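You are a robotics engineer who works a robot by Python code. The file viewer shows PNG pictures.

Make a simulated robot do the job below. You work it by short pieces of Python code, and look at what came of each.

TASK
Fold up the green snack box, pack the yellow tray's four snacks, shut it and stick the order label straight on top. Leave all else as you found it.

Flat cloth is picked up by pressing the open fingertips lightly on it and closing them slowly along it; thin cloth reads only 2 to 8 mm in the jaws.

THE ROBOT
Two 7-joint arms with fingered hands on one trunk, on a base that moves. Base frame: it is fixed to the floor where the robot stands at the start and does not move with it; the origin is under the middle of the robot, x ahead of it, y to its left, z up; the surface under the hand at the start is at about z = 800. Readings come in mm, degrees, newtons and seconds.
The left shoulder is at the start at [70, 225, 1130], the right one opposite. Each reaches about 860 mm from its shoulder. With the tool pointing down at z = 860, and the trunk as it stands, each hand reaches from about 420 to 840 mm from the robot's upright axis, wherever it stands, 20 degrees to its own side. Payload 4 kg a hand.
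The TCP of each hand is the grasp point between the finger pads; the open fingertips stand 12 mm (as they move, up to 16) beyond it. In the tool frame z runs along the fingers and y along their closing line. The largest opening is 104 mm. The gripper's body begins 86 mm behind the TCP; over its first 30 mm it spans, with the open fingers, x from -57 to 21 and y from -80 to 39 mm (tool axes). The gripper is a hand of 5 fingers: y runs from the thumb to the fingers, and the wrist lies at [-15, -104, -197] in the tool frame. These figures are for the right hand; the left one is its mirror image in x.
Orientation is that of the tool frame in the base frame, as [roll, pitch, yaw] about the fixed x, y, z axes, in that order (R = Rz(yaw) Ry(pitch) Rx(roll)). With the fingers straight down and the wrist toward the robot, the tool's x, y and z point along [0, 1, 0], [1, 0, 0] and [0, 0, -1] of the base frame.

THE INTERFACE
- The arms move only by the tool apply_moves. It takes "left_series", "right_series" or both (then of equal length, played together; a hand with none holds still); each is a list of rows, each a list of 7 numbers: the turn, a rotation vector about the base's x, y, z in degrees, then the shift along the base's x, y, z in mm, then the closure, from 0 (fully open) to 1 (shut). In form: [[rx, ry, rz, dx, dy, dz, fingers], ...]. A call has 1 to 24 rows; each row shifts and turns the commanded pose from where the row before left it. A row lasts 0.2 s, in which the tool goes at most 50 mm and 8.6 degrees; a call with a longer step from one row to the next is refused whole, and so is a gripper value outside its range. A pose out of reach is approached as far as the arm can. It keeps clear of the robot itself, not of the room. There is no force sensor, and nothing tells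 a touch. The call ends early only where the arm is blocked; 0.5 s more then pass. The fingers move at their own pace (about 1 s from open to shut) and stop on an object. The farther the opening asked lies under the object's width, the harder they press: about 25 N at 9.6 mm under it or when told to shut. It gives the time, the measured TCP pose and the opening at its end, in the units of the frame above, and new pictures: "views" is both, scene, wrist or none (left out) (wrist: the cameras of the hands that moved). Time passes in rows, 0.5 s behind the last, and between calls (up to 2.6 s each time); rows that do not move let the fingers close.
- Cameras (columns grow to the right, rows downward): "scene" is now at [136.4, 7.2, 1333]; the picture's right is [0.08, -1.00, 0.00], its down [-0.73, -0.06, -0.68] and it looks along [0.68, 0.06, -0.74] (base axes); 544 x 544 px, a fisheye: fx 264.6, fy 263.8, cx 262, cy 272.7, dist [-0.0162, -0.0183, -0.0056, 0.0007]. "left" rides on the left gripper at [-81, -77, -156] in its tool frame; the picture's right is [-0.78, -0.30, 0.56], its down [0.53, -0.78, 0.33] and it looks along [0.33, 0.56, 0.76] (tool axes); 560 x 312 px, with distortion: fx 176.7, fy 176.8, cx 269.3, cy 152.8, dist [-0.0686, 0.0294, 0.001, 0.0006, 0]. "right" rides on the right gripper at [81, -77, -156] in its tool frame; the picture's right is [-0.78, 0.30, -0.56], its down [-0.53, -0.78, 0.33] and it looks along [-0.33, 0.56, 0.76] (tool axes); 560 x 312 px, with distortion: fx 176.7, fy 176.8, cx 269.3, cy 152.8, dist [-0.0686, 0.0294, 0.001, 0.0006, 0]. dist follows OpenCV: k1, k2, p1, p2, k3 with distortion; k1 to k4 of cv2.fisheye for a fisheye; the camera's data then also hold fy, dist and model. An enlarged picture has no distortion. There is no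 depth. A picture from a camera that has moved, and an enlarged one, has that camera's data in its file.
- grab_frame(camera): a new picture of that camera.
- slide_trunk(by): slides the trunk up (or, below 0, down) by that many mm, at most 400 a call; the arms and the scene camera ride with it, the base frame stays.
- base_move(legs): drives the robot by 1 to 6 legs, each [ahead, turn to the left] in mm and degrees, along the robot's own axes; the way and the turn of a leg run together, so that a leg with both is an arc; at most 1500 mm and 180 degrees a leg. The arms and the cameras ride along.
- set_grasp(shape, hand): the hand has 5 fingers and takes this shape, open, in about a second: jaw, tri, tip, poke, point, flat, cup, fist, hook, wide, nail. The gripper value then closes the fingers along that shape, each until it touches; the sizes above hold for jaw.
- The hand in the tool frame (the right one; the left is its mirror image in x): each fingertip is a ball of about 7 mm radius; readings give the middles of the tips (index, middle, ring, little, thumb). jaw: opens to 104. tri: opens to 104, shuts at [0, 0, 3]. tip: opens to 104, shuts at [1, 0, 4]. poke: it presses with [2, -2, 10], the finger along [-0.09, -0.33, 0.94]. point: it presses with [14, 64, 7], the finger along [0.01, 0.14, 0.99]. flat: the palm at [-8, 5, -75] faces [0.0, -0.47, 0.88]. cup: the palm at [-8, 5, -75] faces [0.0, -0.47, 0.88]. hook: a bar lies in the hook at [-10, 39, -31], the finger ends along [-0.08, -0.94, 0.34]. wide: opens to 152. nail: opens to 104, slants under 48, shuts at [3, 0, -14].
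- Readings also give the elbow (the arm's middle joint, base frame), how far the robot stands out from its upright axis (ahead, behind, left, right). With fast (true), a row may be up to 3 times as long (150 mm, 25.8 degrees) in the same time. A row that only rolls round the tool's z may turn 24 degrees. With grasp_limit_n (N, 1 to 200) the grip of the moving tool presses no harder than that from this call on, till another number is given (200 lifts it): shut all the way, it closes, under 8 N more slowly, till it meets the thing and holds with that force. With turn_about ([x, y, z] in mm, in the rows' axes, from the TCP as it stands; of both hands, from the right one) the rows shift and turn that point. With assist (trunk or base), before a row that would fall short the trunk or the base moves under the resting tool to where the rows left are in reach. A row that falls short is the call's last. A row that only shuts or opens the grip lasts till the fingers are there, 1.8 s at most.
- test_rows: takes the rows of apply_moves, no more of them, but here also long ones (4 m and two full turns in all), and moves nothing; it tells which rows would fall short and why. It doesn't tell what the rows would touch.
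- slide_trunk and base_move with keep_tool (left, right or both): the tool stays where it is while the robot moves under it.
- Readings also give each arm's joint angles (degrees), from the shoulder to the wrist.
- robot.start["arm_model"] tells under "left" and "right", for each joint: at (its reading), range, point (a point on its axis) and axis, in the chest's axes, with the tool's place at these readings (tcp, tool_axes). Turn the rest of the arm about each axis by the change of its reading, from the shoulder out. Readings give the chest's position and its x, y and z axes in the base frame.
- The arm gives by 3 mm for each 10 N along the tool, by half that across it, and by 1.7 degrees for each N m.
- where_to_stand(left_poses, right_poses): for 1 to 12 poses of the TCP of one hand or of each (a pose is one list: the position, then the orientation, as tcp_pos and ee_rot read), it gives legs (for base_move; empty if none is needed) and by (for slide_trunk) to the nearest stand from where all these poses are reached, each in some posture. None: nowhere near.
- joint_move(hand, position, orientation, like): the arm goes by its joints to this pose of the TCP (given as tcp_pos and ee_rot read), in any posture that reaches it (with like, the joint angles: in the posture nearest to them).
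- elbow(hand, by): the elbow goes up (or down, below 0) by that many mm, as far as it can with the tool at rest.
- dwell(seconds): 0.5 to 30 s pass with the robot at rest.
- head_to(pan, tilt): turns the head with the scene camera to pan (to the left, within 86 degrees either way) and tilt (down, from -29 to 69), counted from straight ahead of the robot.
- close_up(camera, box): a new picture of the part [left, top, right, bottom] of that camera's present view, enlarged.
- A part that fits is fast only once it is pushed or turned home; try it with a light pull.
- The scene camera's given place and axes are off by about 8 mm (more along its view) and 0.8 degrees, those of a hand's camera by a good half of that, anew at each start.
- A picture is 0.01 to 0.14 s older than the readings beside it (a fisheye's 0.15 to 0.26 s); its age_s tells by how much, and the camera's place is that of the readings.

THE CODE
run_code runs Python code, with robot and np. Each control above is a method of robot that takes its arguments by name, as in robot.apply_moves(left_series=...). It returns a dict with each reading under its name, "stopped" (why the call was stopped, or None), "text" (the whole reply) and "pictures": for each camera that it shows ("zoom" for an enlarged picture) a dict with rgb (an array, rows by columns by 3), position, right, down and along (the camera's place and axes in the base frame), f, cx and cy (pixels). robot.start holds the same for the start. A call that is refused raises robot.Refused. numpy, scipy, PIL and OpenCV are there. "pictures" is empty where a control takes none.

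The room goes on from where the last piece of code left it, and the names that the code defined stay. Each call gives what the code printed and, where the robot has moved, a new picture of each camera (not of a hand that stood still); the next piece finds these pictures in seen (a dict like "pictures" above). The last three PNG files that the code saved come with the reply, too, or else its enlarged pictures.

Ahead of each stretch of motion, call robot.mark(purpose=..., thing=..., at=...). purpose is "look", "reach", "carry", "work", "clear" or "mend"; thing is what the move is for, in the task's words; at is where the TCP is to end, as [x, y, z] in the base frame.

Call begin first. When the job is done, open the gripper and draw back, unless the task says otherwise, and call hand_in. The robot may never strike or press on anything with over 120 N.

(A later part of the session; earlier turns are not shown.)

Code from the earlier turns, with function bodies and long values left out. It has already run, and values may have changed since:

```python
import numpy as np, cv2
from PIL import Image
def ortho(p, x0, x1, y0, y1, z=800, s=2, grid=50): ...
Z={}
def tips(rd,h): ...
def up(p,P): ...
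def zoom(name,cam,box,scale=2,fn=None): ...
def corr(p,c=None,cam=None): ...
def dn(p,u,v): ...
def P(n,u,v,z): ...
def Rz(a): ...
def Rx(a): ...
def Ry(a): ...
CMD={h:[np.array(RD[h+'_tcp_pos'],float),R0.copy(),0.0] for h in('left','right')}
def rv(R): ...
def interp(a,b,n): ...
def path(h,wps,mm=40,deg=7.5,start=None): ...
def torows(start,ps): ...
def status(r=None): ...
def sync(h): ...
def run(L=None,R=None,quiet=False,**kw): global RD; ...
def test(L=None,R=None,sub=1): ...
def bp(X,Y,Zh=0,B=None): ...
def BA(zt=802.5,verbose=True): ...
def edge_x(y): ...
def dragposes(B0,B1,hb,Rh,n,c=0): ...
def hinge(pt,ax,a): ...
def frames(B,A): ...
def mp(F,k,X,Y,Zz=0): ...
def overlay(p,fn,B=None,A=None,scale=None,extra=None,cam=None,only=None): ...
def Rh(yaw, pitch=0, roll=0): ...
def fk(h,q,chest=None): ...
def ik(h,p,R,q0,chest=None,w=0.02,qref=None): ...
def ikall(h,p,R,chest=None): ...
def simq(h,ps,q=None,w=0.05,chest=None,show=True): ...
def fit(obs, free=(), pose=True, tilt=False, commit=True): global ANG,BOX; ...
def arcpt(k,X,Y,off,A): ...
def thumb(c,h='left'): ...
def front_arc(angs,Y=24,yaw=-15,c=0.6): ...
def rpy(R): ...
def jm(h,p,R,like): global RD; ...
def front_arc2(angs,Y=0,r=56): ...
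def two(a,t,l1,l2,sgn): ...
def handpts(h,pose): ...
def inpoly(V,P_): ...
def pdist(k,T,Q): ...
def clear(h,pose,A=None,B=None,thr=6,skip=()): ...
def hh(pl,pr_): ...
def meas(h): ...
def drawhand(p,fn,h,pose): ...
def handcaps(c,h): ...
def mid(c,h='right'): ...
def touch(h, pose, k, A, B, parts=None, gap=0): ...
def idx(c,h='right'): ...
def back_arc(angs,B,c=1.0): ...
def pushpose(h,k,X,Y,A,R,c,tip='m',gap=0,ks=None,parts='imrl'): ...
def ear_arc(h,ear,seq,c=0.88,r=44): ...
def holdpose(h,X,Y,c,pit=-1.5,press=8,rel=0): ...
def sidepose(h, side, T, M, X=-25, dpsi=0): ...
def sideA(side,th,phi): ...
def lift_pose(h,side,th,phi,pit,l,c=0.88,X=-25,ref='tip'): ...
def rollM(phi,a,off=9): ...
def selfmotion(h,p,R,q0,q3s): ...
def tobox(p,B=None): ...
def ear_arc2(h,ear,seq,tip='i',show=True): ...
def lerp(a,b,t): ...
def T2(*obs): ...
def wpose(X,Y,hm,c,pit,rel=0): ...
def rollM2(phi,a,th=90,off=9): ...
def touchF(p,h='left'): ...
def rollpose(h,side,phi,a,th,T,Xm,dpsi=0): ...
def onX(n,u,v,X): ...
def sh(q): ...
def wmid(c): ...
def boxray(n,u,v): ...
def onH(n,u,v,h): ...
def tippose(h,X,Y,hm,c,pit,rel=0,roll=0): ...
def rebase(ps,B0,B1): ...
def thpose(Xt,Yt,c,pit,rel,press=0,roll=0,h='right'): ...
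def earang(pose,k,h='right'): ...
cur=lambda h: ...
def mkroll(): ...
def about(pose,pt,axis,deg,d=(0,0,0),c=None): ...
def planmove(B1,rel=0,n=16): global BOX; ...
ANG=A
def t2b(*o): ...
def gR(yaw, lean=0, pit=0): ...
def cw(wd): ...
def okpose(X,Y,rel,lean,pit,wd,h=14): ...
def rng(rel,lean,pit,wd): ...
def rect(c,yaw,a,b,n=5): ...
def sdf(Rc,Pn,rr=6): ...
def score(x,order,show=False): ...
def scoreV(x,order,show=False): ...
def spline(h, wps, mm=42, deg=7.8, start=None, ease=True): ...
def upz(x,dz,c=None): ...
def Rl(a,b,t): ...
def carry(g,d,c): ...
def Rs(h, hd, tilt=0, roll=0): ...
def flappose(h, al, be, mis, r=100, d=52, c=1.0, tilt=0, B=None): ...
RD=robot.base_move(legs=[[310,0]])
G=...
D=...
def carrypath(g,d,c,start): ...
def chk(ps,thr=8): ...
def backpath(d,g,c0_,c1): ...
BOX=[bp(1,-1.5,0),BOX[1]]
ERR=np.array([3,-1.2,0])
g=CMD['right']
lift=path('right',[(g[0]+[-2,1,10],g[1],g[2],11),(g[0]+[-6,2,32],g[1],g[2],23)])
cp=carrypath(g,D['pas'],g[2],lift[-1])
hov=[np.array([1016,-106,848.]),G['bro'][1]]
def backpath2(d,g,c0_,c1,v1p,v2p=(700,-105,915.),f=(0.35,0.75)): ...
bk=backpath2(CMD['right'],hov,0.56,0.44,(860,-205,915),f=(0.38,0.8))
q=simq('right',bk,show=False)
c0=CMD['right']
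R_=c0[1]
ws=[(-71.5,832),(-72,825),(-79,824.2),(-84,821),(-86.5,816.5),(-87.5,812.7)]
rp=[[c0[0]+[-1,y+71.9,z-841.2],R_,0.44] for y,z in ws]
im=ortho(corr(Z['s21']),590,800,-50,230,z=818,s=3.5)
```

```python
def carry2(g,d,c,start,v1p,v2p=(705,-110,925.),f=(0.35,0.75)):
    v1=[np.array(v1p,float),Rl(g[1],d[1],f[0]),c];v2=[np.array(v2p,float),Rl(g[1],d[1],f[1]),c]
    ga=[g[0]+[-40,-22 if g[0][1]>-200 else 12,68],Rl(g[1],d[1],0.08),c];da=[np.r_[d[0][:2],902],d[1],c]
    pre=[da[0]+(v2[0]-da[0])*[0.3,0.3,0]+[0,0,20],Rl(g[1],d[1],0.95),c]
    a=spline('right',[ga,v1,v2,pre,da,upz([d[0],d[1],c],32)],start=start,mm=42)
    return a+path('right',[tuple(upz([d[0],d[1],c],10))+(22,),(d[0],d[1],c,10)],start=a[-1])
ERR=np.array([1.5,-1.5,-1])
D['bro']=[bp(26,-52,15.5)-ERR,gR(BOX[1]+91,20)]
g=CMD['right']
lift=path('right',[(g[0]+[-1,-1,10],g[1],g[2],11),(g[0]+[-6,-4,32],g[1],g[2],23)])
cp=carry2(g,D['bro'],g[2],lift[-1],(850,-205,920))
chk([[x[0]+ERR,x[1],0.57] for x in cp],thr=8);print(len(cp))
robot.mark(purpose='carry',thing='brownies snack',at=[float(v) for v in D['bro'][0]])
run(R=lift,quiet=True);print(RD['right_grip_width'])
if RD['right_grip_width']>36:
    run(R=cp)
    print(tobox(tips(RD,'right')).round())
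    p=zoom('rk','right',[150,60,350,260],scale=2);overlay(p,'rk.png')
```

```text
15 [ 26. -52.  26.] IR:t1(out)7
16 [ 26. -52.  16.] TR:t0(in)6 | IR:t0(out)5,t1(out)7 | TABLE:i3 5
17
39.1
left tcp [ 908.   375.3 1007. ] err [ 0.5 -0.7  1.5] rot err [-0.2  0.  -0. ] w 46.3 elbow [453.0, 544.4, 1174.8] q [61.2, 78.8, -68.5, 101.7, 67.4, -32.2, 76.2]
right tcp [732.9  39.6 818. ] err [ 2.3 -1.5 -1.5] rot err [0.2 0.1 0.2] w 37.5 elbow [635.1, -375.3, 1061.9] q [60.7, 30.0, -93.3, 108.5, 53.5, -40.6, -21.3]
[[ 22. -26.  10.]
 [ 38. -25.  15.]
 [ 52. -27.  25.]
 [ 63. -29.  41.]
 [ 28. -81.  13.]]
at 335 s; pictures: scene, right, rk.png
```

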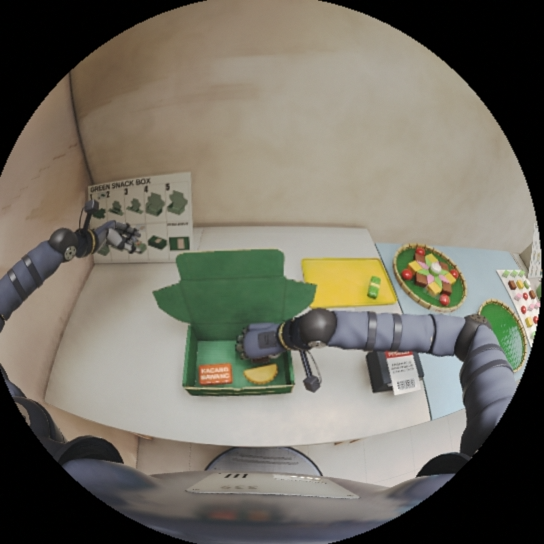

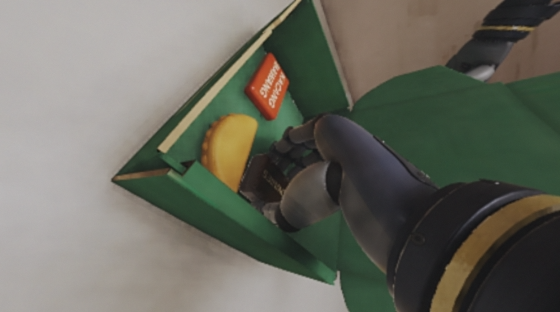

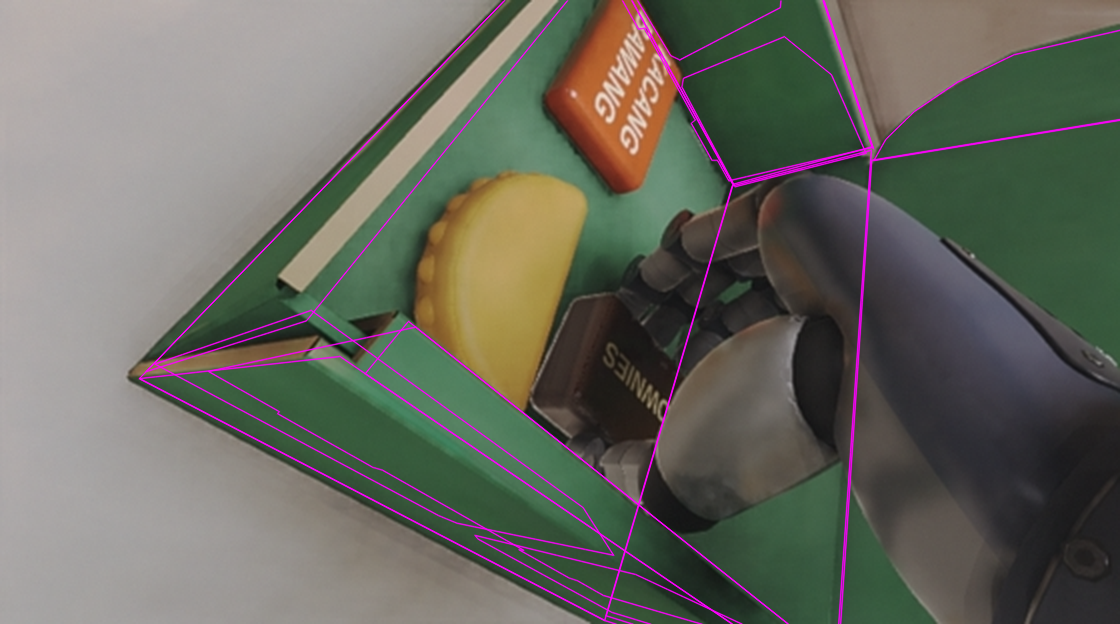

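```python
ERRG=np.array([2.5,-1.5,-1])
G['lem']=[np.array([965,-296,818.5])-ERRG,gR(70,20)]
hov=[G['lem'][0]+[0,0,32],G['lem'][1]]
st=[CMD['right'][0],CMD['right'][1],0.53]
bk=[st]+path('right',[tuple(upz(st,25))+(25,)],start=st)
bk+=spline('right',[[np.r_[st[0][:2]+[-6,0],895],st[1],0.53],[np.array([725,-95,918.]),Rl(st[1],hov[1],0.25),0.5],[np.array([830,-225,915.]),Rl(st[1],hov[1],0.6),0.49],[hov[0]+[-22,10,28],Rl(st[1],hov[1],0.97),0.49],hov+[0.49]],start=bk[-1],mm=44)
bk+=path('right',[tuple(upz(G['lem']+[0.49],12))+(20,),tuple(G['lem']+[0.49])+(12,)],start=bk[-1])
chk(bk[1:],thr=8);print(len(bk))
robot.mark(purpose='reach',thing='green roll snack (lemper)',at=[float(v) for v in G['lem'][0]])
run(R=bk);print(tips(RD,'right').round(1))
run(R=[G['lem']+[0.95]],grasp_limit_n=9);print(tips(RD,'right').round(1))
p=zoom('rp','right',[200,110,340,250],scale=2,fn='rp.png')
im=ortho(corr(Z['rp']),900,1040,-370,-230,z=825,s=5);Image.fromarray(im).save('o1.png')
p=zoom('s22','scene',[175,300,305,420],scale=2)
im=ortho(corr(Z['s22']),590,800,-50,230,z=820,s=3.5);Image.fromarray(im).save('o2.png')
```

```text
15 [ 206. -416.   16.] TABLE:i3 6
17
left tcp [ 908.4  375.5 1006.6] err [ 0.9 -0.5  1.1] rot err [-0.2  0.  -0. ] w 46.3 elbow [453.3, 546.6, 1176.1] q [61.0, 78.7, -68.6, 101.7, 67.2, -31.9, 76.4]
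right tcp [ 963.2 -294.9  819.4] err [ 0.7 -0.4 -0.1] rot err [-0.1  0.   0.4] w 51.8 elbow [593.6, -451.7, 1105.7] q [63.2, 47.2, -81.1, 65.9, 106.3, -38.2, -75.2]
[[ 970.2 -262.6  813.3]
 [ 985.6 -266.3  819.7]
 [ 999.  -272.1  828.7]
 [1009.3 -273.2  845.3]
 [ 952.8 -327.2  816.3]]
left tcp [ 908.2  375.4 1007.1] err [ 0.7 -0.6  1.6] rot err [-0.2  0.  -0. ] w 46.3 elbow [453.3, 546.6, 1176.1] q [61.1, 78.8, -68.6, 101.7, 67.3, -32.0, 76.3]
right tcp [ 962.7 -295.4  819.2] err [ 0.2 -0.9 -0.3] rot err [-0.2  0.1  0.4] w 30.4 elbow [593.6, -451.7, 1105.7] q [63.2, 47.3, -81.1, 66.0, 106.2, -38.2, -75.1]
[[ 966.9 -273.2  813.7]
 [ 980.1 -279.8  820.6]
 [ 993.  -286.5  828.4]
 [1004.2 -289.5  845.6]
 [ 955.2 -317.8  816.6]]
at 341 s; pictures: scene, right, rp.png, o1.png, o2.png
```

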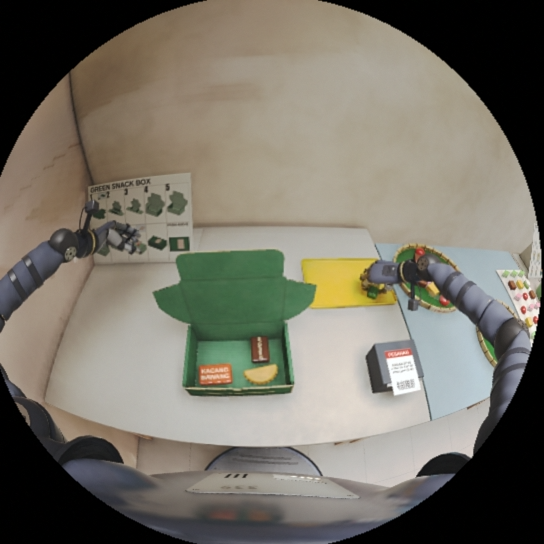

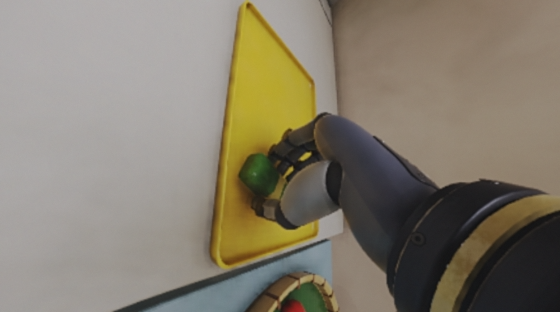

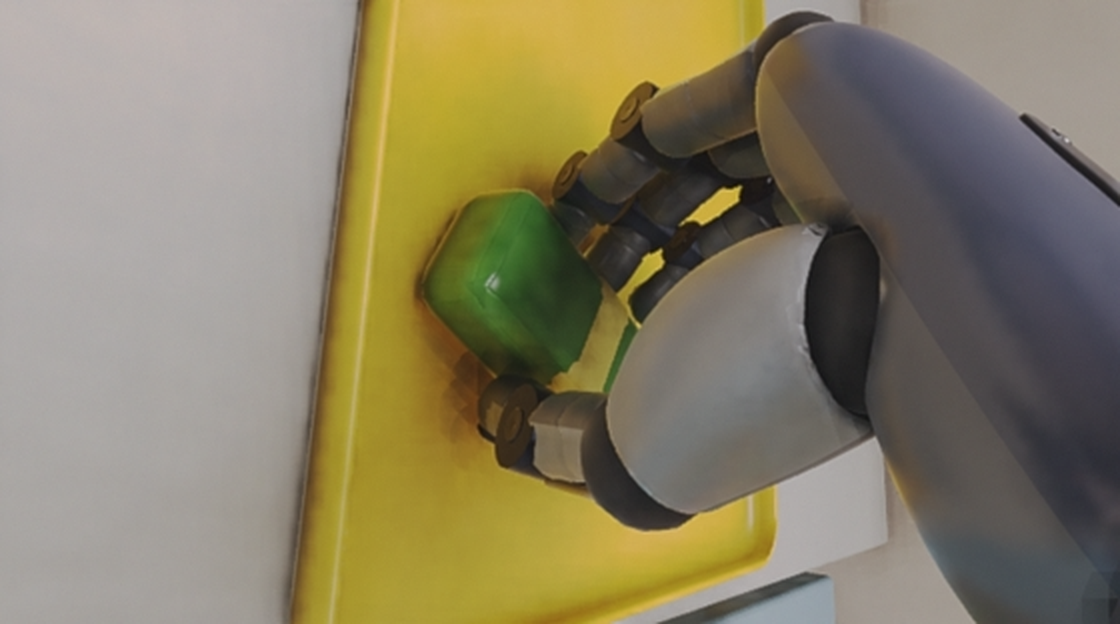

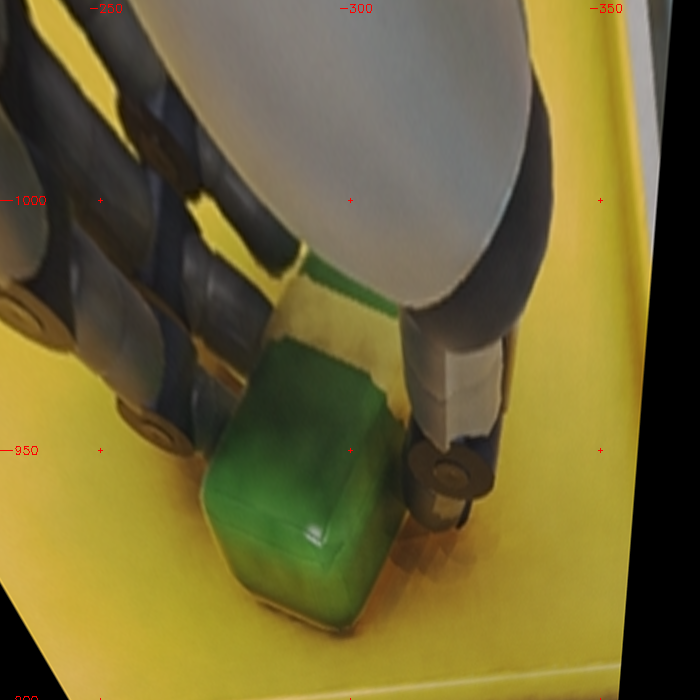

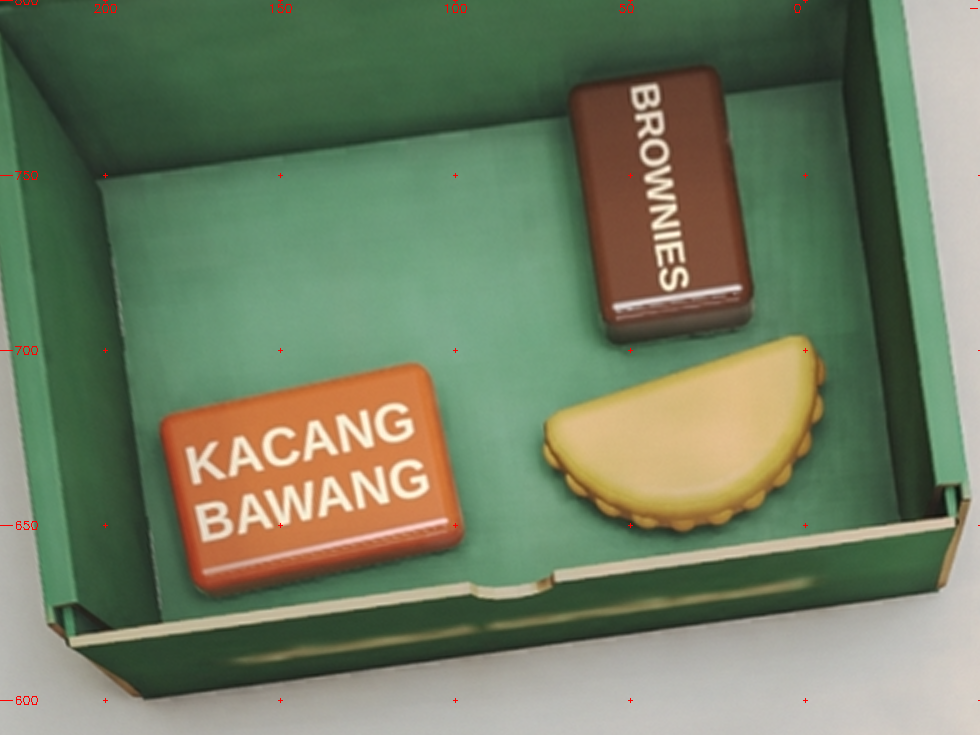

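```python
ERR=np.array([2,-1.5,-1.2])
D['lem']=[bp(21.5,6.5,16.5)-ERR,gR(BOX[1]+106,20)]
g=CMD['right']
lift=path('right',[(g[0]+[-1,1,10],g[1],g[2],11),(g[0]+[-6,4,32],g[1],g[2],23)])
cp=carry2(g,D['lem'],g[2],lift[-1],(830,-225,922),v2p=(708,-90,925))
chk([[x[0]+ERR,x[1],0.68] for x in cp],thr=8);print(len(cp))
robot.mark(purpose='carry',thing='green roll snack (lemper)',at=[float(v) for v in D['lem'][0]])
run(R=lift,quiet=True);print(RD['right_grip_width'])
if RD['right_grip_width']>25:
    run(R=cp)
    print(tobox(tips(RD,'right')).round())
    p=zoom('rk','right',[150,60,350,260],scale=2,fn='rk.png')
```

```text
16 [21.  7. 16.] TABLE:i3 6
17
29.9
left tcp [ 907.9  376.1 1005.4] err [ 0.4  0.1 -0.1] rot err [-0.2  0.  -0. ] w 46.3 elbow [452.5, 546.6, 1177.4] q [61.1, 78.8, -68.6, 101.7, 67.4, -32.1, 76.3]
right tcp [719.3  98.8 820.7] err [2.  0.4 0. ] rot err [ 0.  -0.1  0.3] w 29.4 elbow [661.3, -319.6, 1065.6] q [63.6, 20.2, -94.8, 100.4, 69.7, -40.5, -41.5]
[[ 12.  29.  12.]
 [ 27.  33.  18.]
 [ 41.  35.  28.]
 [ 51.  36.  44.]
 [ 30. -14.  14.]]
at 346 s; pictures: scene, right, rk.png
```

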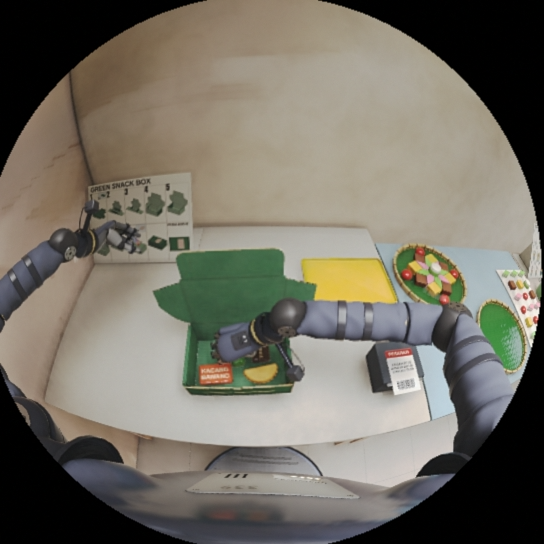

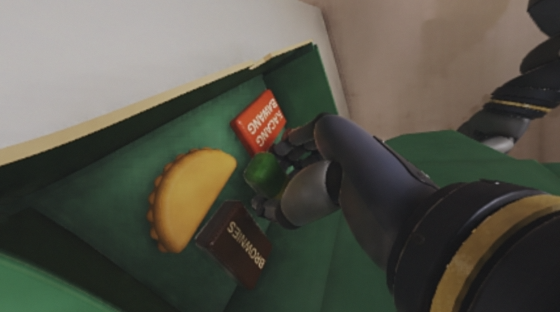

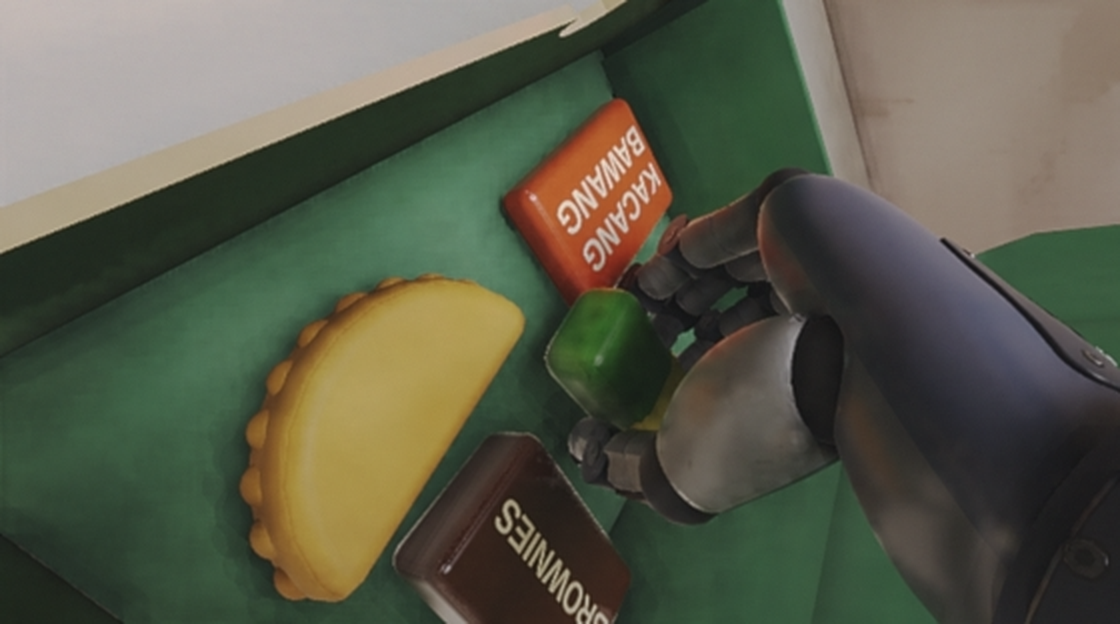

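```python
def Aof(al,be=None,t=None):
    a=dict(ANG);a['lid']=180-a['B']-al
    if be is not None: a['dL']=a['dR']=be
    if t is not None: a['tuck']=t
    return a
FR,FD=103,50
def flappose(h,al,be,mis,c=1.0,tilt=40,B=None,r=None,d=None):
    s=1 if h=='left' else -1;k='dL' if s>0 else 'dR';B=B or BOX;F=frames(B,Aof(al,be))
    p=mp(F,k,156+(r or FR),s*(107+(d or FD)),-0.8)
    R=Rs(h,B[1]-s*(90-be),tilt)@Rx(mis)
    return [p-R@[0,0,3],R,c]
X1=[(96,0,-25),(96,15,-20),(96,35,-8),(96,55,4),(96,78,17),(95,99,28),(80,99,28),(62,99,28),(44,98,28)]
for al,be,m in X1:
    l,r_=flappose('left',al,be,m),flappose('right',al,be,m)
    print(al,be,tobox(l[0]).round(),tobox(l[0]+l[1]@[15,-104,-197]).round(),hh(l,r_),'|',clear('left',l,A=Aof(al,be),thr=6))
for sx,tz in [(80,80),(80,0),(130,80)]:
  for h in ['left','right']:
    ps=[flappose(h,*x) for x in X1];o=np.array([307-sx,0,80-tz])
    ps=[[x[0]+o,x[1],x[2]] for x in ps]
    qs=simq(h,ps,[60,60,-65,80,70,-40,60],show=False)
    print(sx,tz,h,[tuple(int(v) for v in q) for q in qs[::4]],[tuple(int(v) for v in fk(h,q)[2][3]-o) for q in qs[::4]],max(round(np.linalg.norm(fk(h,q)[0]-x[0])) for q,x in zip(qs,ps)))
```

```text
96 0 [ 89. 159. 182.] [-88. 272. 257.] t2-t2 295 | dL:i3(out)-2,t2(in)-2,m3(out)-1,r3(out)1
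96 15 [ 76. 157. 184.] [-116.  235.  268.] cam-cam 288 | dL:i3(out)-2,t2(in)-2,m3(out)-0,r3(out)1
96 35 [ 60. 150. 185.] [-132.  196.  290.] cam-cam 241 | dL:i3(out)-1,t2(in)-1,m3(out)-0,r3(out)1
96 55 [ 48. 138. 187.] [-140.  159.  306.] cam-cam 205 | dL:t2(in)-1,i3(out)-1,m3(out)-1,r3(out)1
96 78 [ 39. 119. 187.] [-143.  115.  317.] wrist-wrist 157 | dL:t2(in)-2,i3(out)-2,m3(out)-1,r3(out)1
95 99 [ 36. 101. 187.] [-142.   73.  318.] wrist-wrist 73 | dL:t2(in)-2,m3(out)-2,i3(out)-2,t1(in)-0
80 99 [ 10. 101. 173.] [-168.   73.  304.] wrist-wrist 73 | dL:t2(in)-2,i3(out)-2,m3(out)-2,r3(out)1
62 99 [-15. 101. 147.] [-194.   73.  279.] wrist-wrist 73 | dL:t2(in)-2,i3(out)-2,m3(out)-1,t1(in)3
44 98 [-32. 102. 116.] [-211.   78.  247.] wrist-wrist 81 | SL:l3(in)4 | TL:l3(out)-1,r3(out)4,l2(out)6 | IL:l3(out)-0,r3(out)5 | dL:t2(in)-2,i3(out)-2,m3(out)-1,t1(in)3
80 80 left [(33, 49, -35, 94, 30, -27, 81), (32, 22, -27, 109, -4, -91, 120), (18, 17, -32, 115, -18, -95, 138)] [(288, 467, 1031), (329, 341, 957), (268, 316, 914)] 0
80 80 right [(52, 28, -54, 78, 39, -24, 69), (41, 5, -39, 93, -5, -84, 117), (27, 4, -44, 101, -18, -88, 135)] [(393, -368, 1036), (383, -244, 974), (318, -237, 925)] 0
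80 0 left [(47, 55, -44, 99, 36, -34, 86), (50, 32, -40, 111, 11, -100, 131), (38, 29, -45, 121, 0, -109, 149)] [(303, 491, 1006), (379, 393, 960), (344, 374, 907)] 0
80 0 right [(61, 31, -56, 83, 42, -32, 74), (57, 11, -48, 96, 8, -93, 125), (44, 10, -53, 106, -2, -102, 143)] [(411, -383, 999), (433, -277, 965), (390, -271, 906)] 0
130 80 left [(22, 52, -27, 105, 26, -30, 84), (24, 21, -24, 120, -7, -96, 118), (10, 17, -31, 124, -23, -97, 136)] [(295, 480, 1023), (346, 339, 936), (276, 314, 900)] 0
130 80 right [(44, 32, -48, 91, 30, -30, 76), (35, 6, -39, 104, -9, -90, 117), (21, 5, -45, 110, -22, -93, 134)] [(411, -387, 1013), (406, -247, 951), (335, -240, 908)] 0
at 346 s; pictures: none, as the robot has not moved
```

```python
def preflap(h,back,c=0.6):
    s=1 if h=='left' else -1;x=flappose(h,96,0,-25,c);zd=Rs(h,BOX[1]-s*90,40)[:,2]
    return [x[0]-zd*back,x[1],c]
PRE=preflap('right',65)
c0=CMD['right'];st=[c0[0]+[0,0,-1.5],c0[1],0.62]
a=[[st[0],st[1],c0[2]],st]+path('right',[tuple(upz(st,25))+(25,)],start=st)
a+=spline('right',[[np.r_[st[0][:2]+[-8,0],895],st[1],0.62],[np.array([690,10,950.]),Rl(st[1],PRE[1],0.3),0.6],[np.array([715,-100,995.]),Rl(st[1],PRE[1],0.68),0.6],[PRE[0]+[-35,-22,0],Rl(st[1],PRE[1],0.92),0.6],PRE],start=a[-1],mm=40,deg=8.3)
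chk(a[2:],thr=10);print(len(a),PRE[0].round())
q=simq('right',a,show=False);print([x.round() for x in q[::5]],q[-1].round(),fk('right',q[-1])[2][3].round())
robot.mark(purpose='reach',thing='right dust flap of the lid',at=[float(v) for v in PRE[0]])
run(R=a,grasp_limit_n=200)
p=zoom('s23','scene',[150,240,320,410],scale=2);overlay(p,'s23.png')
```

```text
20 [ 817. -107. 1027.]
[array([ 63.,  20., -95., 101.,  69., -40., -41.]), array([ 67.,  29., -86., 117.,  68., -44., -21.]), array([ 50.,  59., -72., 133.,  60., -27.,   7.]), array([ 16.,  71., -38., 137.,  38., -19.,  56.])] [ 17.  47. -27. 132.  26. -45.  81.] [ 462. -460.  993.]
left tcp [ 907.3  376.1 1006.4] err [-0.2  0.1  0.9] rot err [-0.2  0.  -0. ] w 46.3 elbow [450.0, 545.9, 1177.4] q [61.1, 78.8, -68.6, 101.7, 67.3, -32.0, 76.3]
right tcp [ 821.3 -106.4 1025.3] err [ 4.1  0.1 -1.6] rot err [ 0.  -0.1  0.2] w 40.9 elbow [461.2, -459.5, 993.9] q [17.1, 47.3, -27.9, 130.5, 26.2, -43.8, 81.0]
at 352 s; pictures: scene, right, s23.png
```

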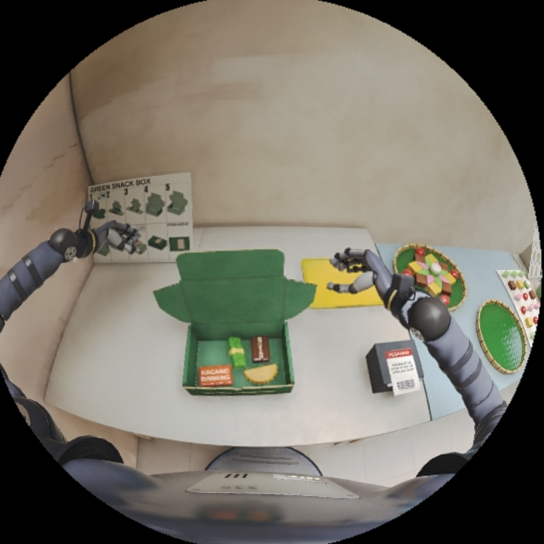

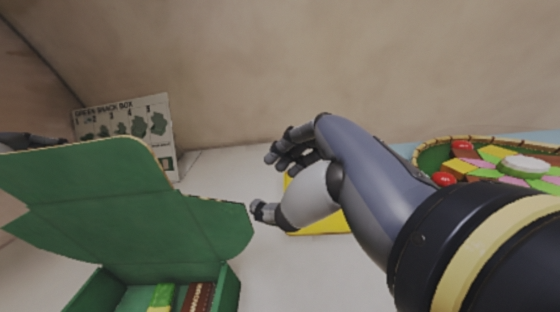

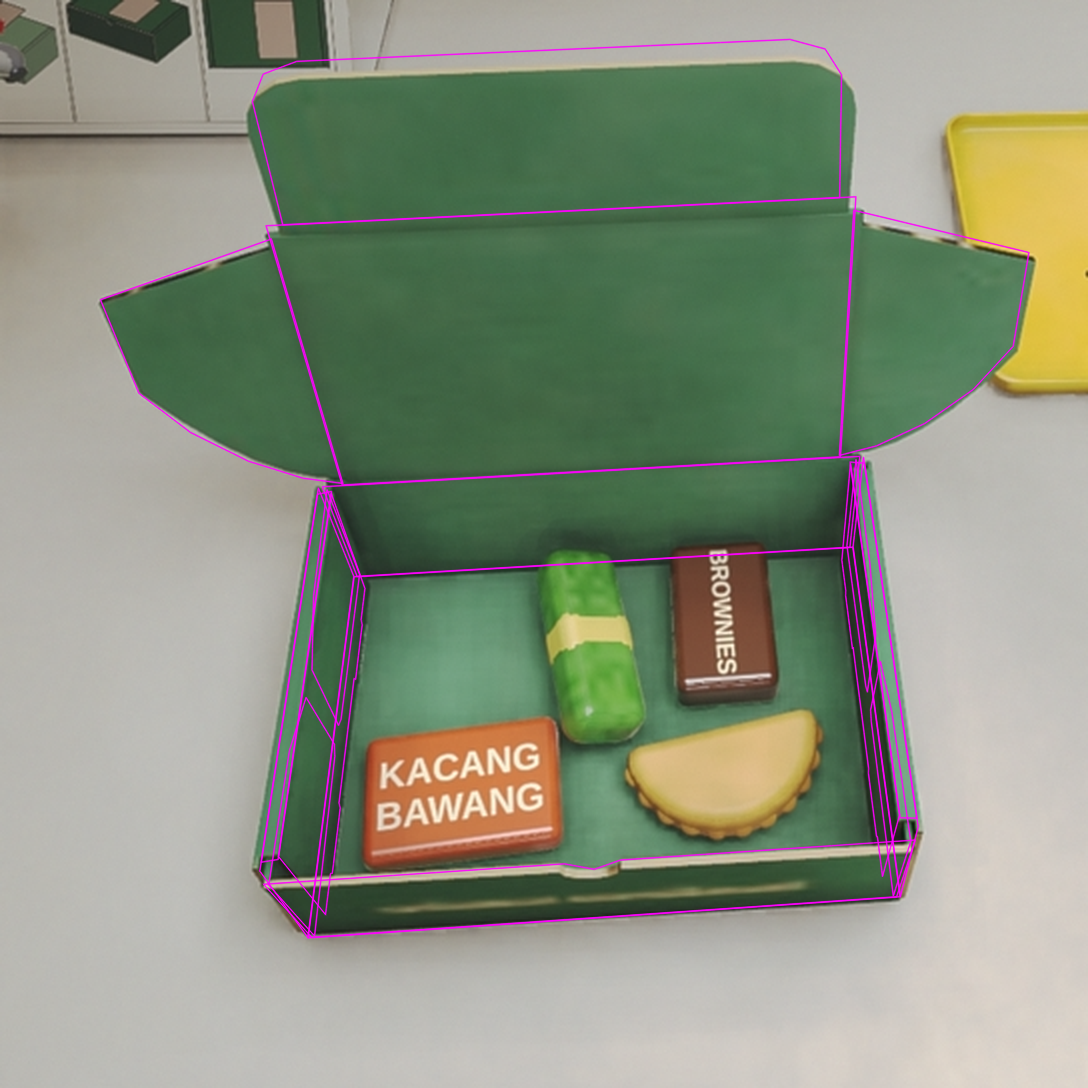

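```python
p=zoom('r23','right',[0,120,270,312],scale=2);overlay(p,'r23.png')
p=zoom('r23b','right',[110,130,270,290],scale=2,fn='r23b.png')
p=zoom('s23b','scene',[235,240,325,330],scale=2,fn='s23b.png')
```

```text
at 352 s; pictures: r23.png, r23b.png, s23b.png
```

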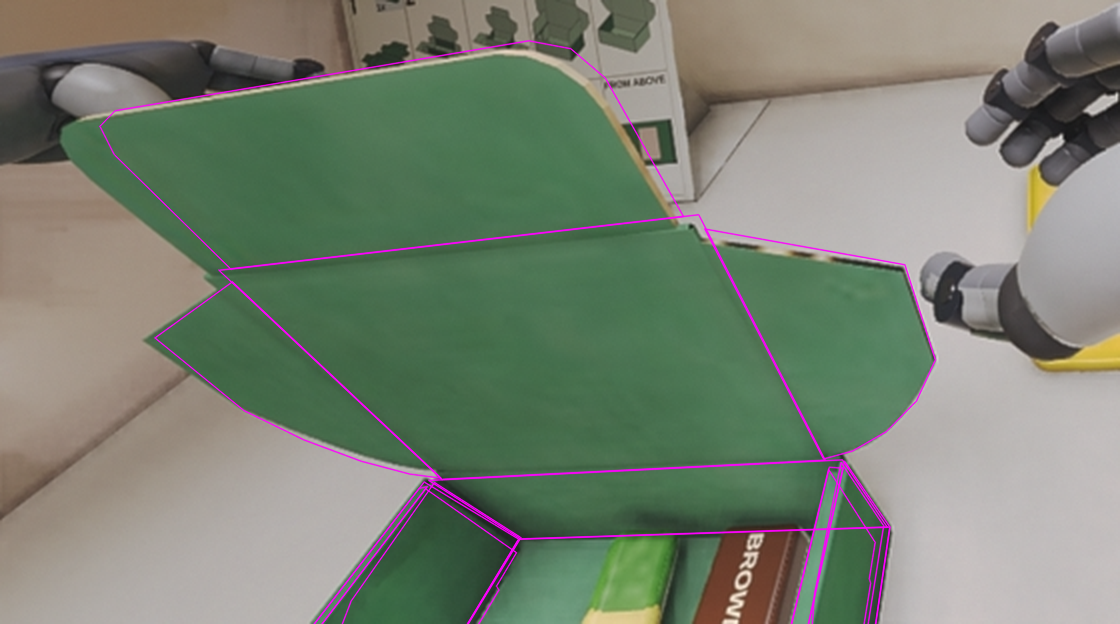

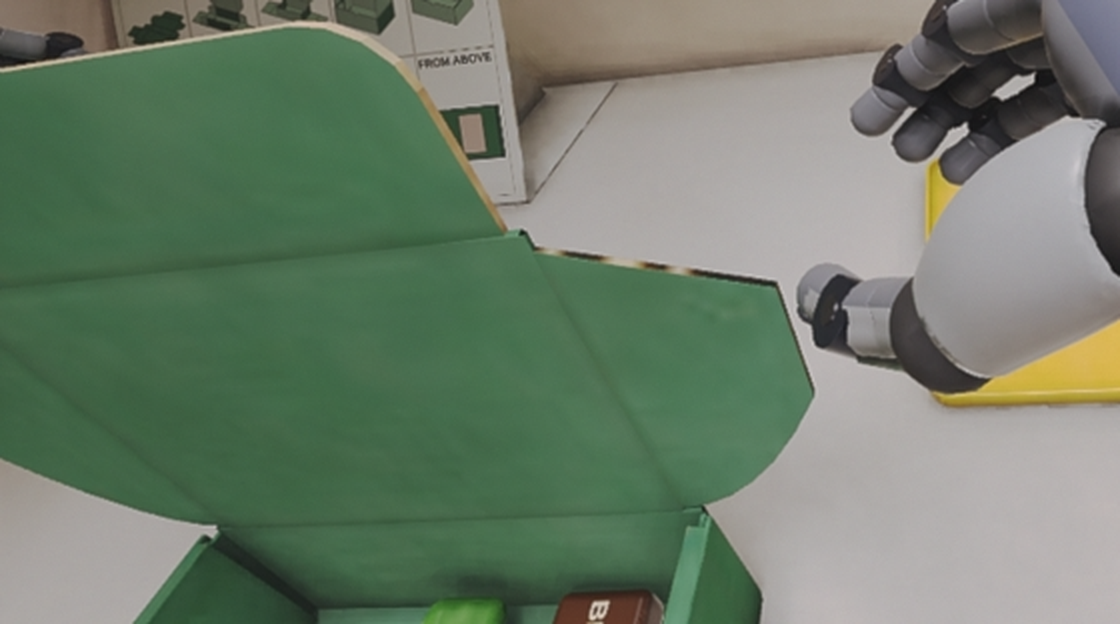

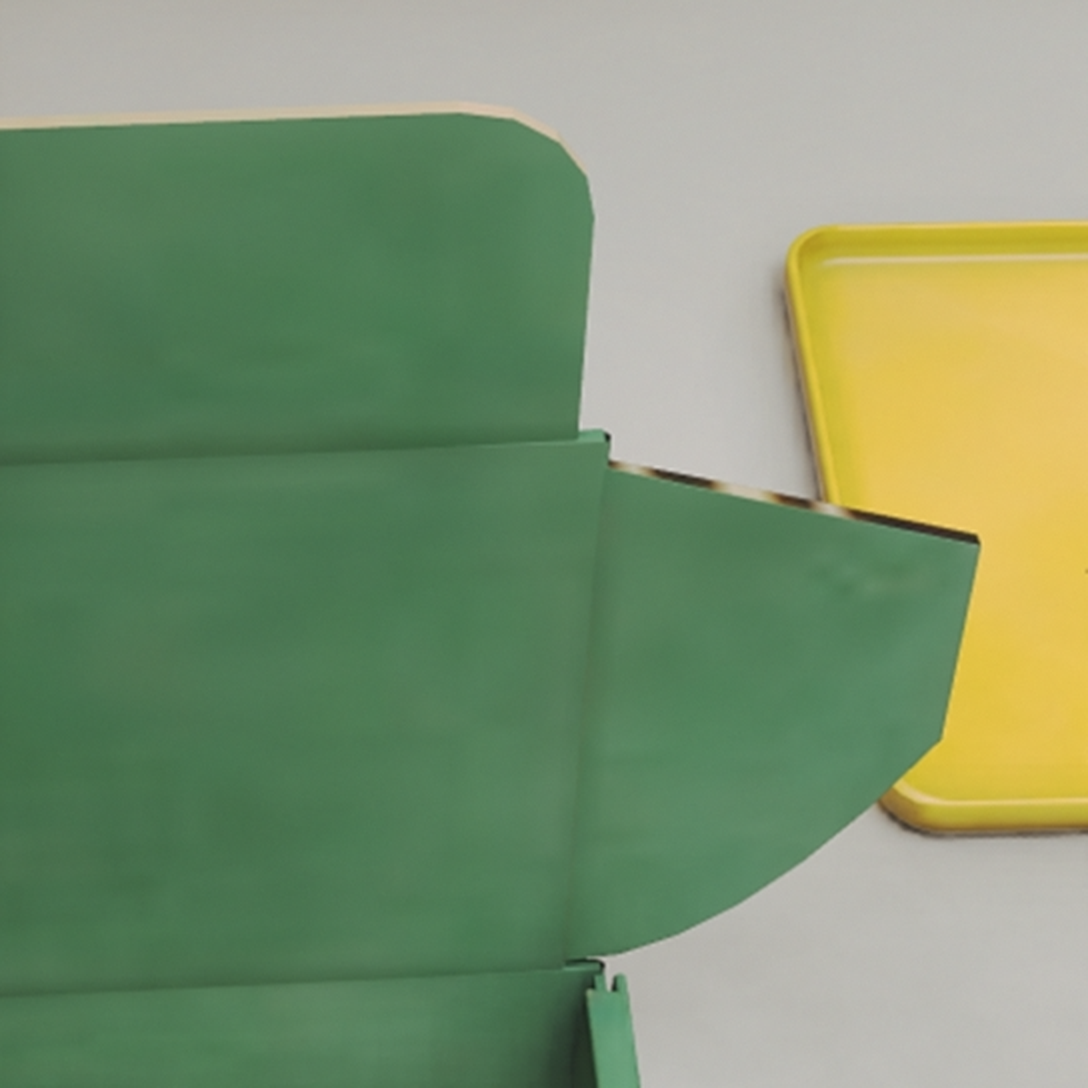

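```python
pts={}
for nm,a,b in [('lid TR',(605,441),(521,236)),('tuck base R',(579,439),(503,237)),('flap base top',(607,469),(535,254)),('flap tip top',(979,545),(775,287)),('flap tip bot',(941,740),(813,391)),('tuck top R',(460,113),(305,27)),('tuck side end',(594,215),(412,87)),('hinge R',(566,967),(683,511))]:
    r=T2(('s23b',)+a,('r23b',)+b);pts[nm]=tobox(r[0]);print(nm,pts[nm].round(1),r[1])
for nm,a,b in [('lid TL',(266,238),(207,278)),('flap L tip',(102,304),(146,341)),('tuck side end L',(247,115),(62,143))]:
    r=T2(('s23',)+a,('r23',)+b);pts[nm]=tobox(r[0]);print(nm,pts[nm].round(1),r[1])
r=T2(('s23b',605,441),('s18',651,48));print(tobox(r[0]).round(1),r[1])
r=T2(('s23',266,238),('s18',129,63));print(tobox(r[0]).round(1),r[1])
r=T2(('s23b',979,545),('s18',807,118));print(tobox(r[0]).round(1),r[1])
F=frames(BOX,ANG);print(tobox(mp(F,'lid',304.5,-107.5)).round(1),tobox(mp(F,'dR',272,-176)).round(1),ANG)
```

```text
lid TR [  88.1 -108.8  225.8] [0.5, 0.5]
tuck base R [  87.4 -104.2  227.2] [0.3, 0.3]
flap base top [  88.  -109.6  218.5] [0.3, 0.3]
flap tip top [  86.2 -176.9  195.7] [0.7, 0.7]
flap tip bot [  83.5 -176.7  143.7] [1.7, 1.7]
tuck top R [ 95.3 -83.  295.3] [0.7, 0.7]
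tuck side end [  90.4 -104.2  277.1] [0.9, 0.9]
hinge R [  78.  -108.7   79.3] [0.7, 0.7]
lid TL [ 91.5 106.6 225.2] [0.8, 0.8]
flap L tip [ 89.5 174.1 194.6] [0.3, 0.3]
tuck side end L [ 93.4  97.7 288.2] [3.7, 3.7]
[  85.4 -106.8  228.3] [1.4, 1.4]
[ 88.8 106.4 227.3] [0.6, 0.6]
[  85.6 -175.6  195.5] [1.1, 1.1]
[  96.5 -107.5  225.5] [  92.6 -176.   193.2] {'F': np.float64(87.04123641179804), 'B': np.float64(89.35036436346697), 'eFL': 90, 'eFR': 90, 'eBL': 90, 'eBR': 90, 'SL': 90, 'SR': 90, 'TL': 76, 'TR': 76, 'IL': 104, 'IR': 104, 'lid': np.float64(-6.148036448466412), 'dL': 0, 'dR': 0, 'tuck': np.float64(0.0)}
at 352 s; pictures: none, as the robot has not moved
```

```python
ANG['lid']=-3.4;BOX=[bp(0,-1,0),BOX[1]]
RD0=dict(RD)
robot.mark(purpose='reach',thing='dust flaps of the lid',at=[float(v) for v in PRE[0]])
RD=robot.base_move(legs=[[-227,0]],keep_tool='right');print(RD['stopped'],RD['robot x, y, heading'],RD['chest position'])
for h in CMD:
    d=np.array(RD[h+'_tcp_pos'])-np.array(RD0[h+'_tcp_pos']);print(h,d)
    sync(h)
status()
p=zoom('s24','scene',[170,190,330,350],scale=2);overlay(p,'s24.png')
p=zoom('l24','left',[260,0,560,260],scale=2);overlay(p,'l24.png')
p=zoom('r24','right',[110,130,300,290],scale=2);overlay(p,'r24.png')
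```

```text
None [78.3, 2.1, 0.1] [78.4, 0.2, 1209.3]
left [-229.    -1.5   -0.1]
right [-2.7 -0.5 -1.7]
left tcp [ 678.3  374.6 1006.3] err [0. 0. 0.] rot err [0. 0. 0.] w 46.3 elbow [223.1, 545.0, 1175.8] q [61.2, 78.8, -68.5, 101.7, 67.4, -32.1, 76.3]
right tcp [ 818.6 -106.9 1023.6] err [0. 0. 0.] rot err [0. 0. 0.] w 40.9 elbow [384.1, -384.9, 1042.7] q [52.5, 31.6, -46.1, 78.3, 54.2, -29.6, 53.3]
at 357 s; pictures: scene, right, left, s24.png, l24.png, r24.png
```

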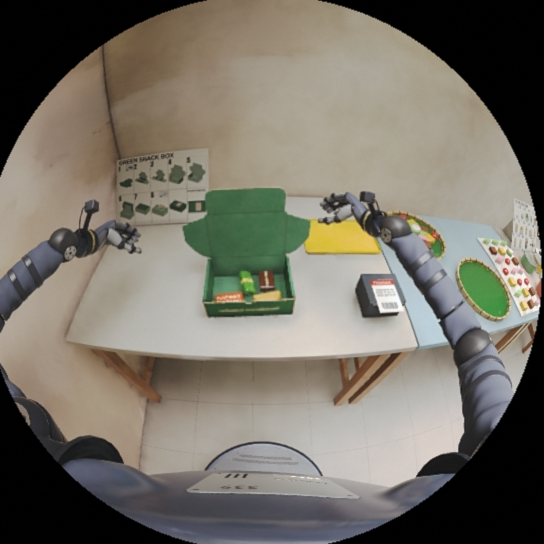

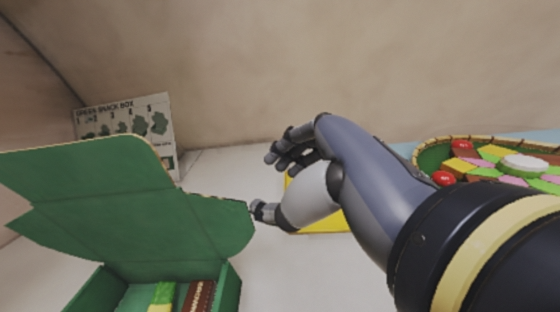

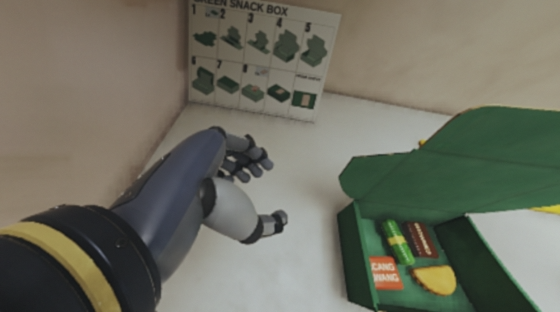

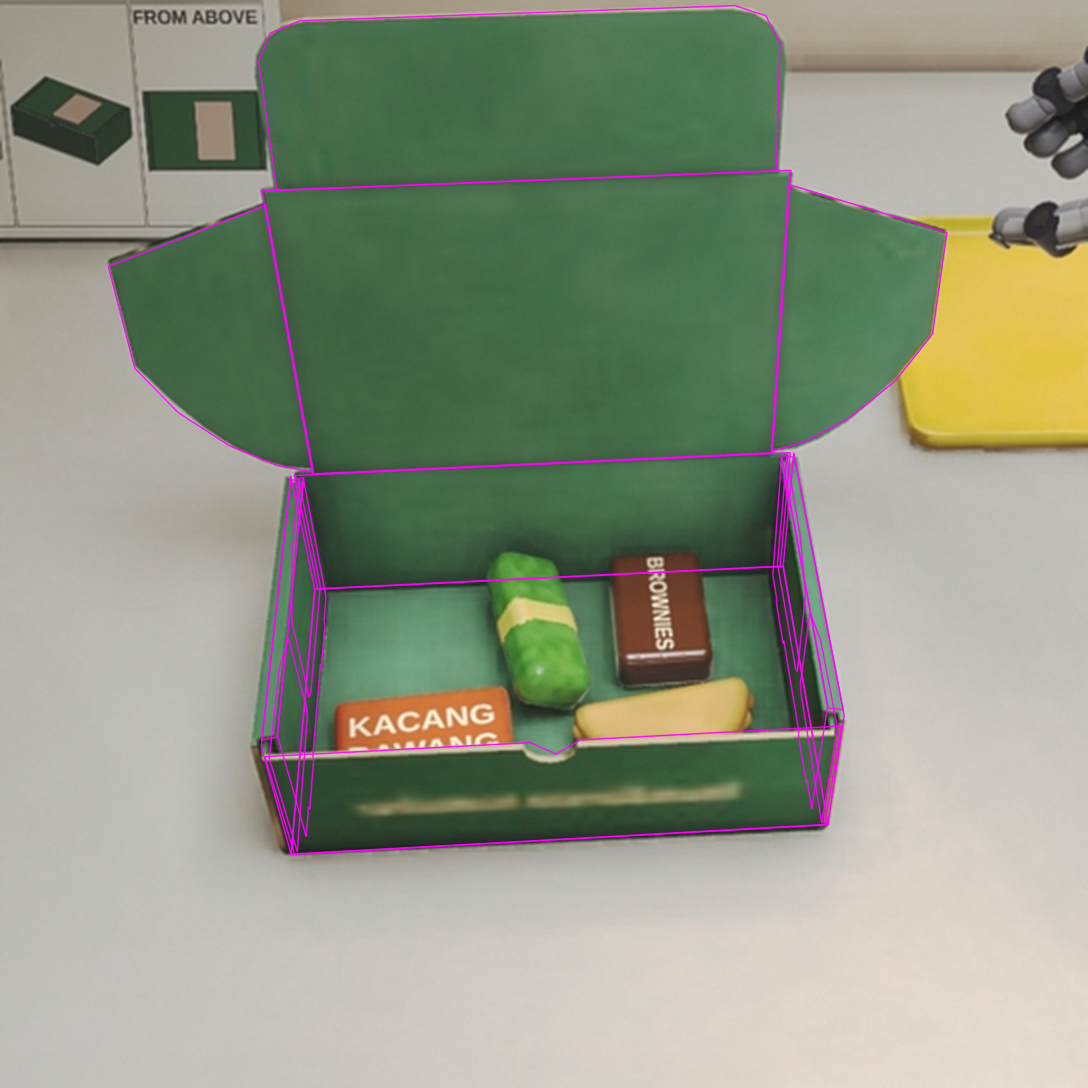

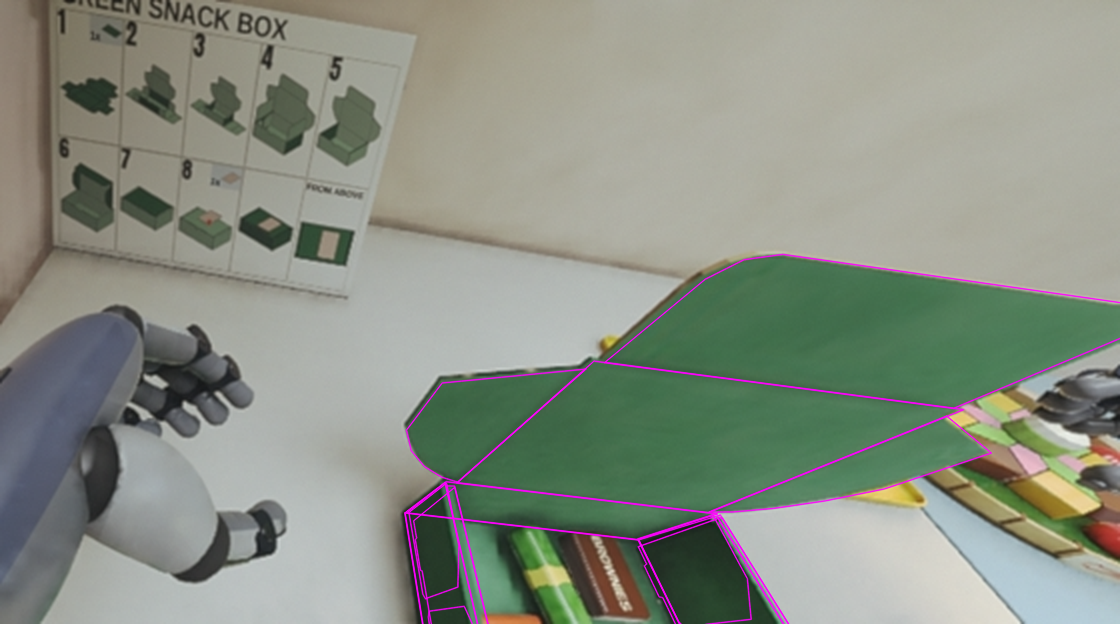

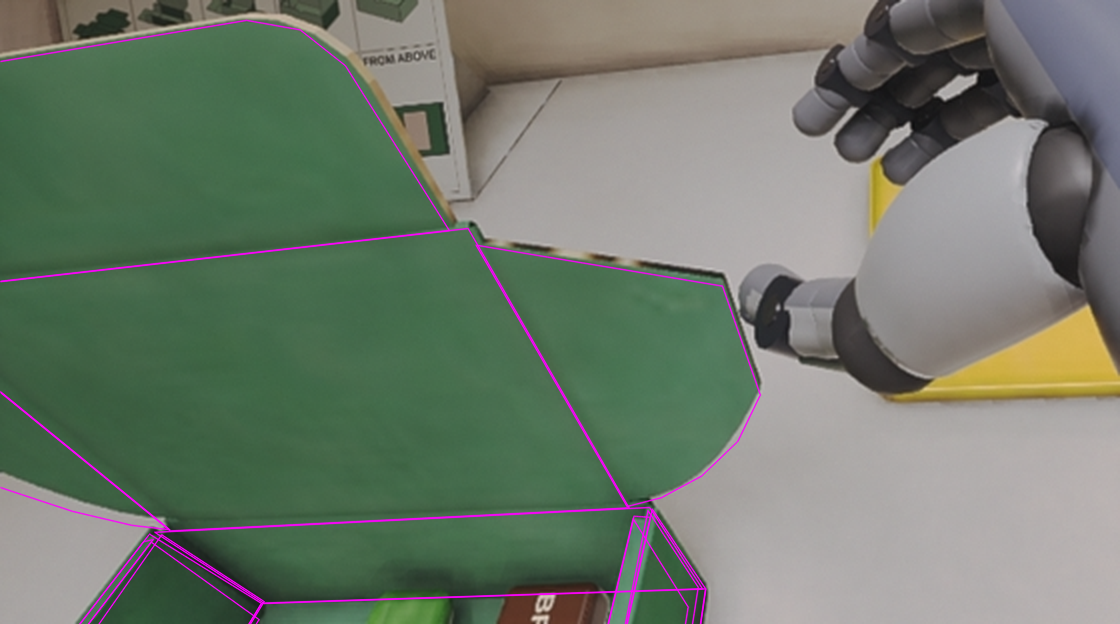

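```python
AL0=94
def preflap(h,back,c=0.6):
    s=1 if h=='left' else -1;x=flappose(h,AL0,0,-22,c);zd=Rs(h,BOX[1]-s*90,40)[:,2]
    return [x[0]-zd*back,x[1],c]
lp=spline('left',[preflap('left',62),preflap('left',25)],mm=28)
lp+=path('left',[tuple(preflap('left',0))+(13,)],start=lp[-1])
rp=interp(CMD['right'],preflap('right',25),len(lp)-2)+path('right',[tuple(preflap('right',0))+(13,)],start=preflap('right',25))
print(len(lp),len(rp),set(clear('left',x,thr=6) for x in lp),set(clear('right',x,thr=6) for x in rp))
robot.mark(purpose='reach',thing='dust flaps of the lid',at=[float(v) for v in rp[-1][0]])
run(L=lp,R=rp)
for h in CMD: print(h,tobox(tips(RD,h)).round(1),tobox(CMD[h][0]).round(1))
p=zoom('l25','left',[200,110,380,290],scale=2);overlay(p,'l25.png')
p=zoom('r25','right',[180,110,360,290],scale=2);overlay(p,'r25.png')
```

```text
8 8 {''} {''}
left tcp [760.6 256.9 986.7] err [-0.5  0.7  1.2] rot err [-0.1  0.   0.2] w 42.3 elbow [297.5, 492.7, 1086.4] q [46.8, 56.5, -55.3, 93.8, 30.8, -22.6, 93.7]
right tcp [806.  -58.8 986.5] err [-0.8 -0.   1. ] rot err [0.1 0.  0.1] w 40.9 elbow [390.0, -359.3, 1025.0] q [50.1, 26.4, -47.3, 76.8, 49.7, -29.2, 54.8]
left [[113.3 161.9 192.2]
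 [112.8 172.1 179.2]
 [112.3 185.9 169.6]
 [109.8 205.  165.9]
 [ 60.1 149.  174.7]] [ 85.7 159.1 182.5]
right [[ 111.1 -159.   192.9]
 [ 113.  -171.1  179.6]
 [ 111.3 -184.7  169.7]
 [ 108.5 -203.7  165.3]
 [  60.1 -149.4  174.9]] [  85.7 -159.1  182.5]
at 360 s; pictures: scene, right, left, l25.png, r25.png
```

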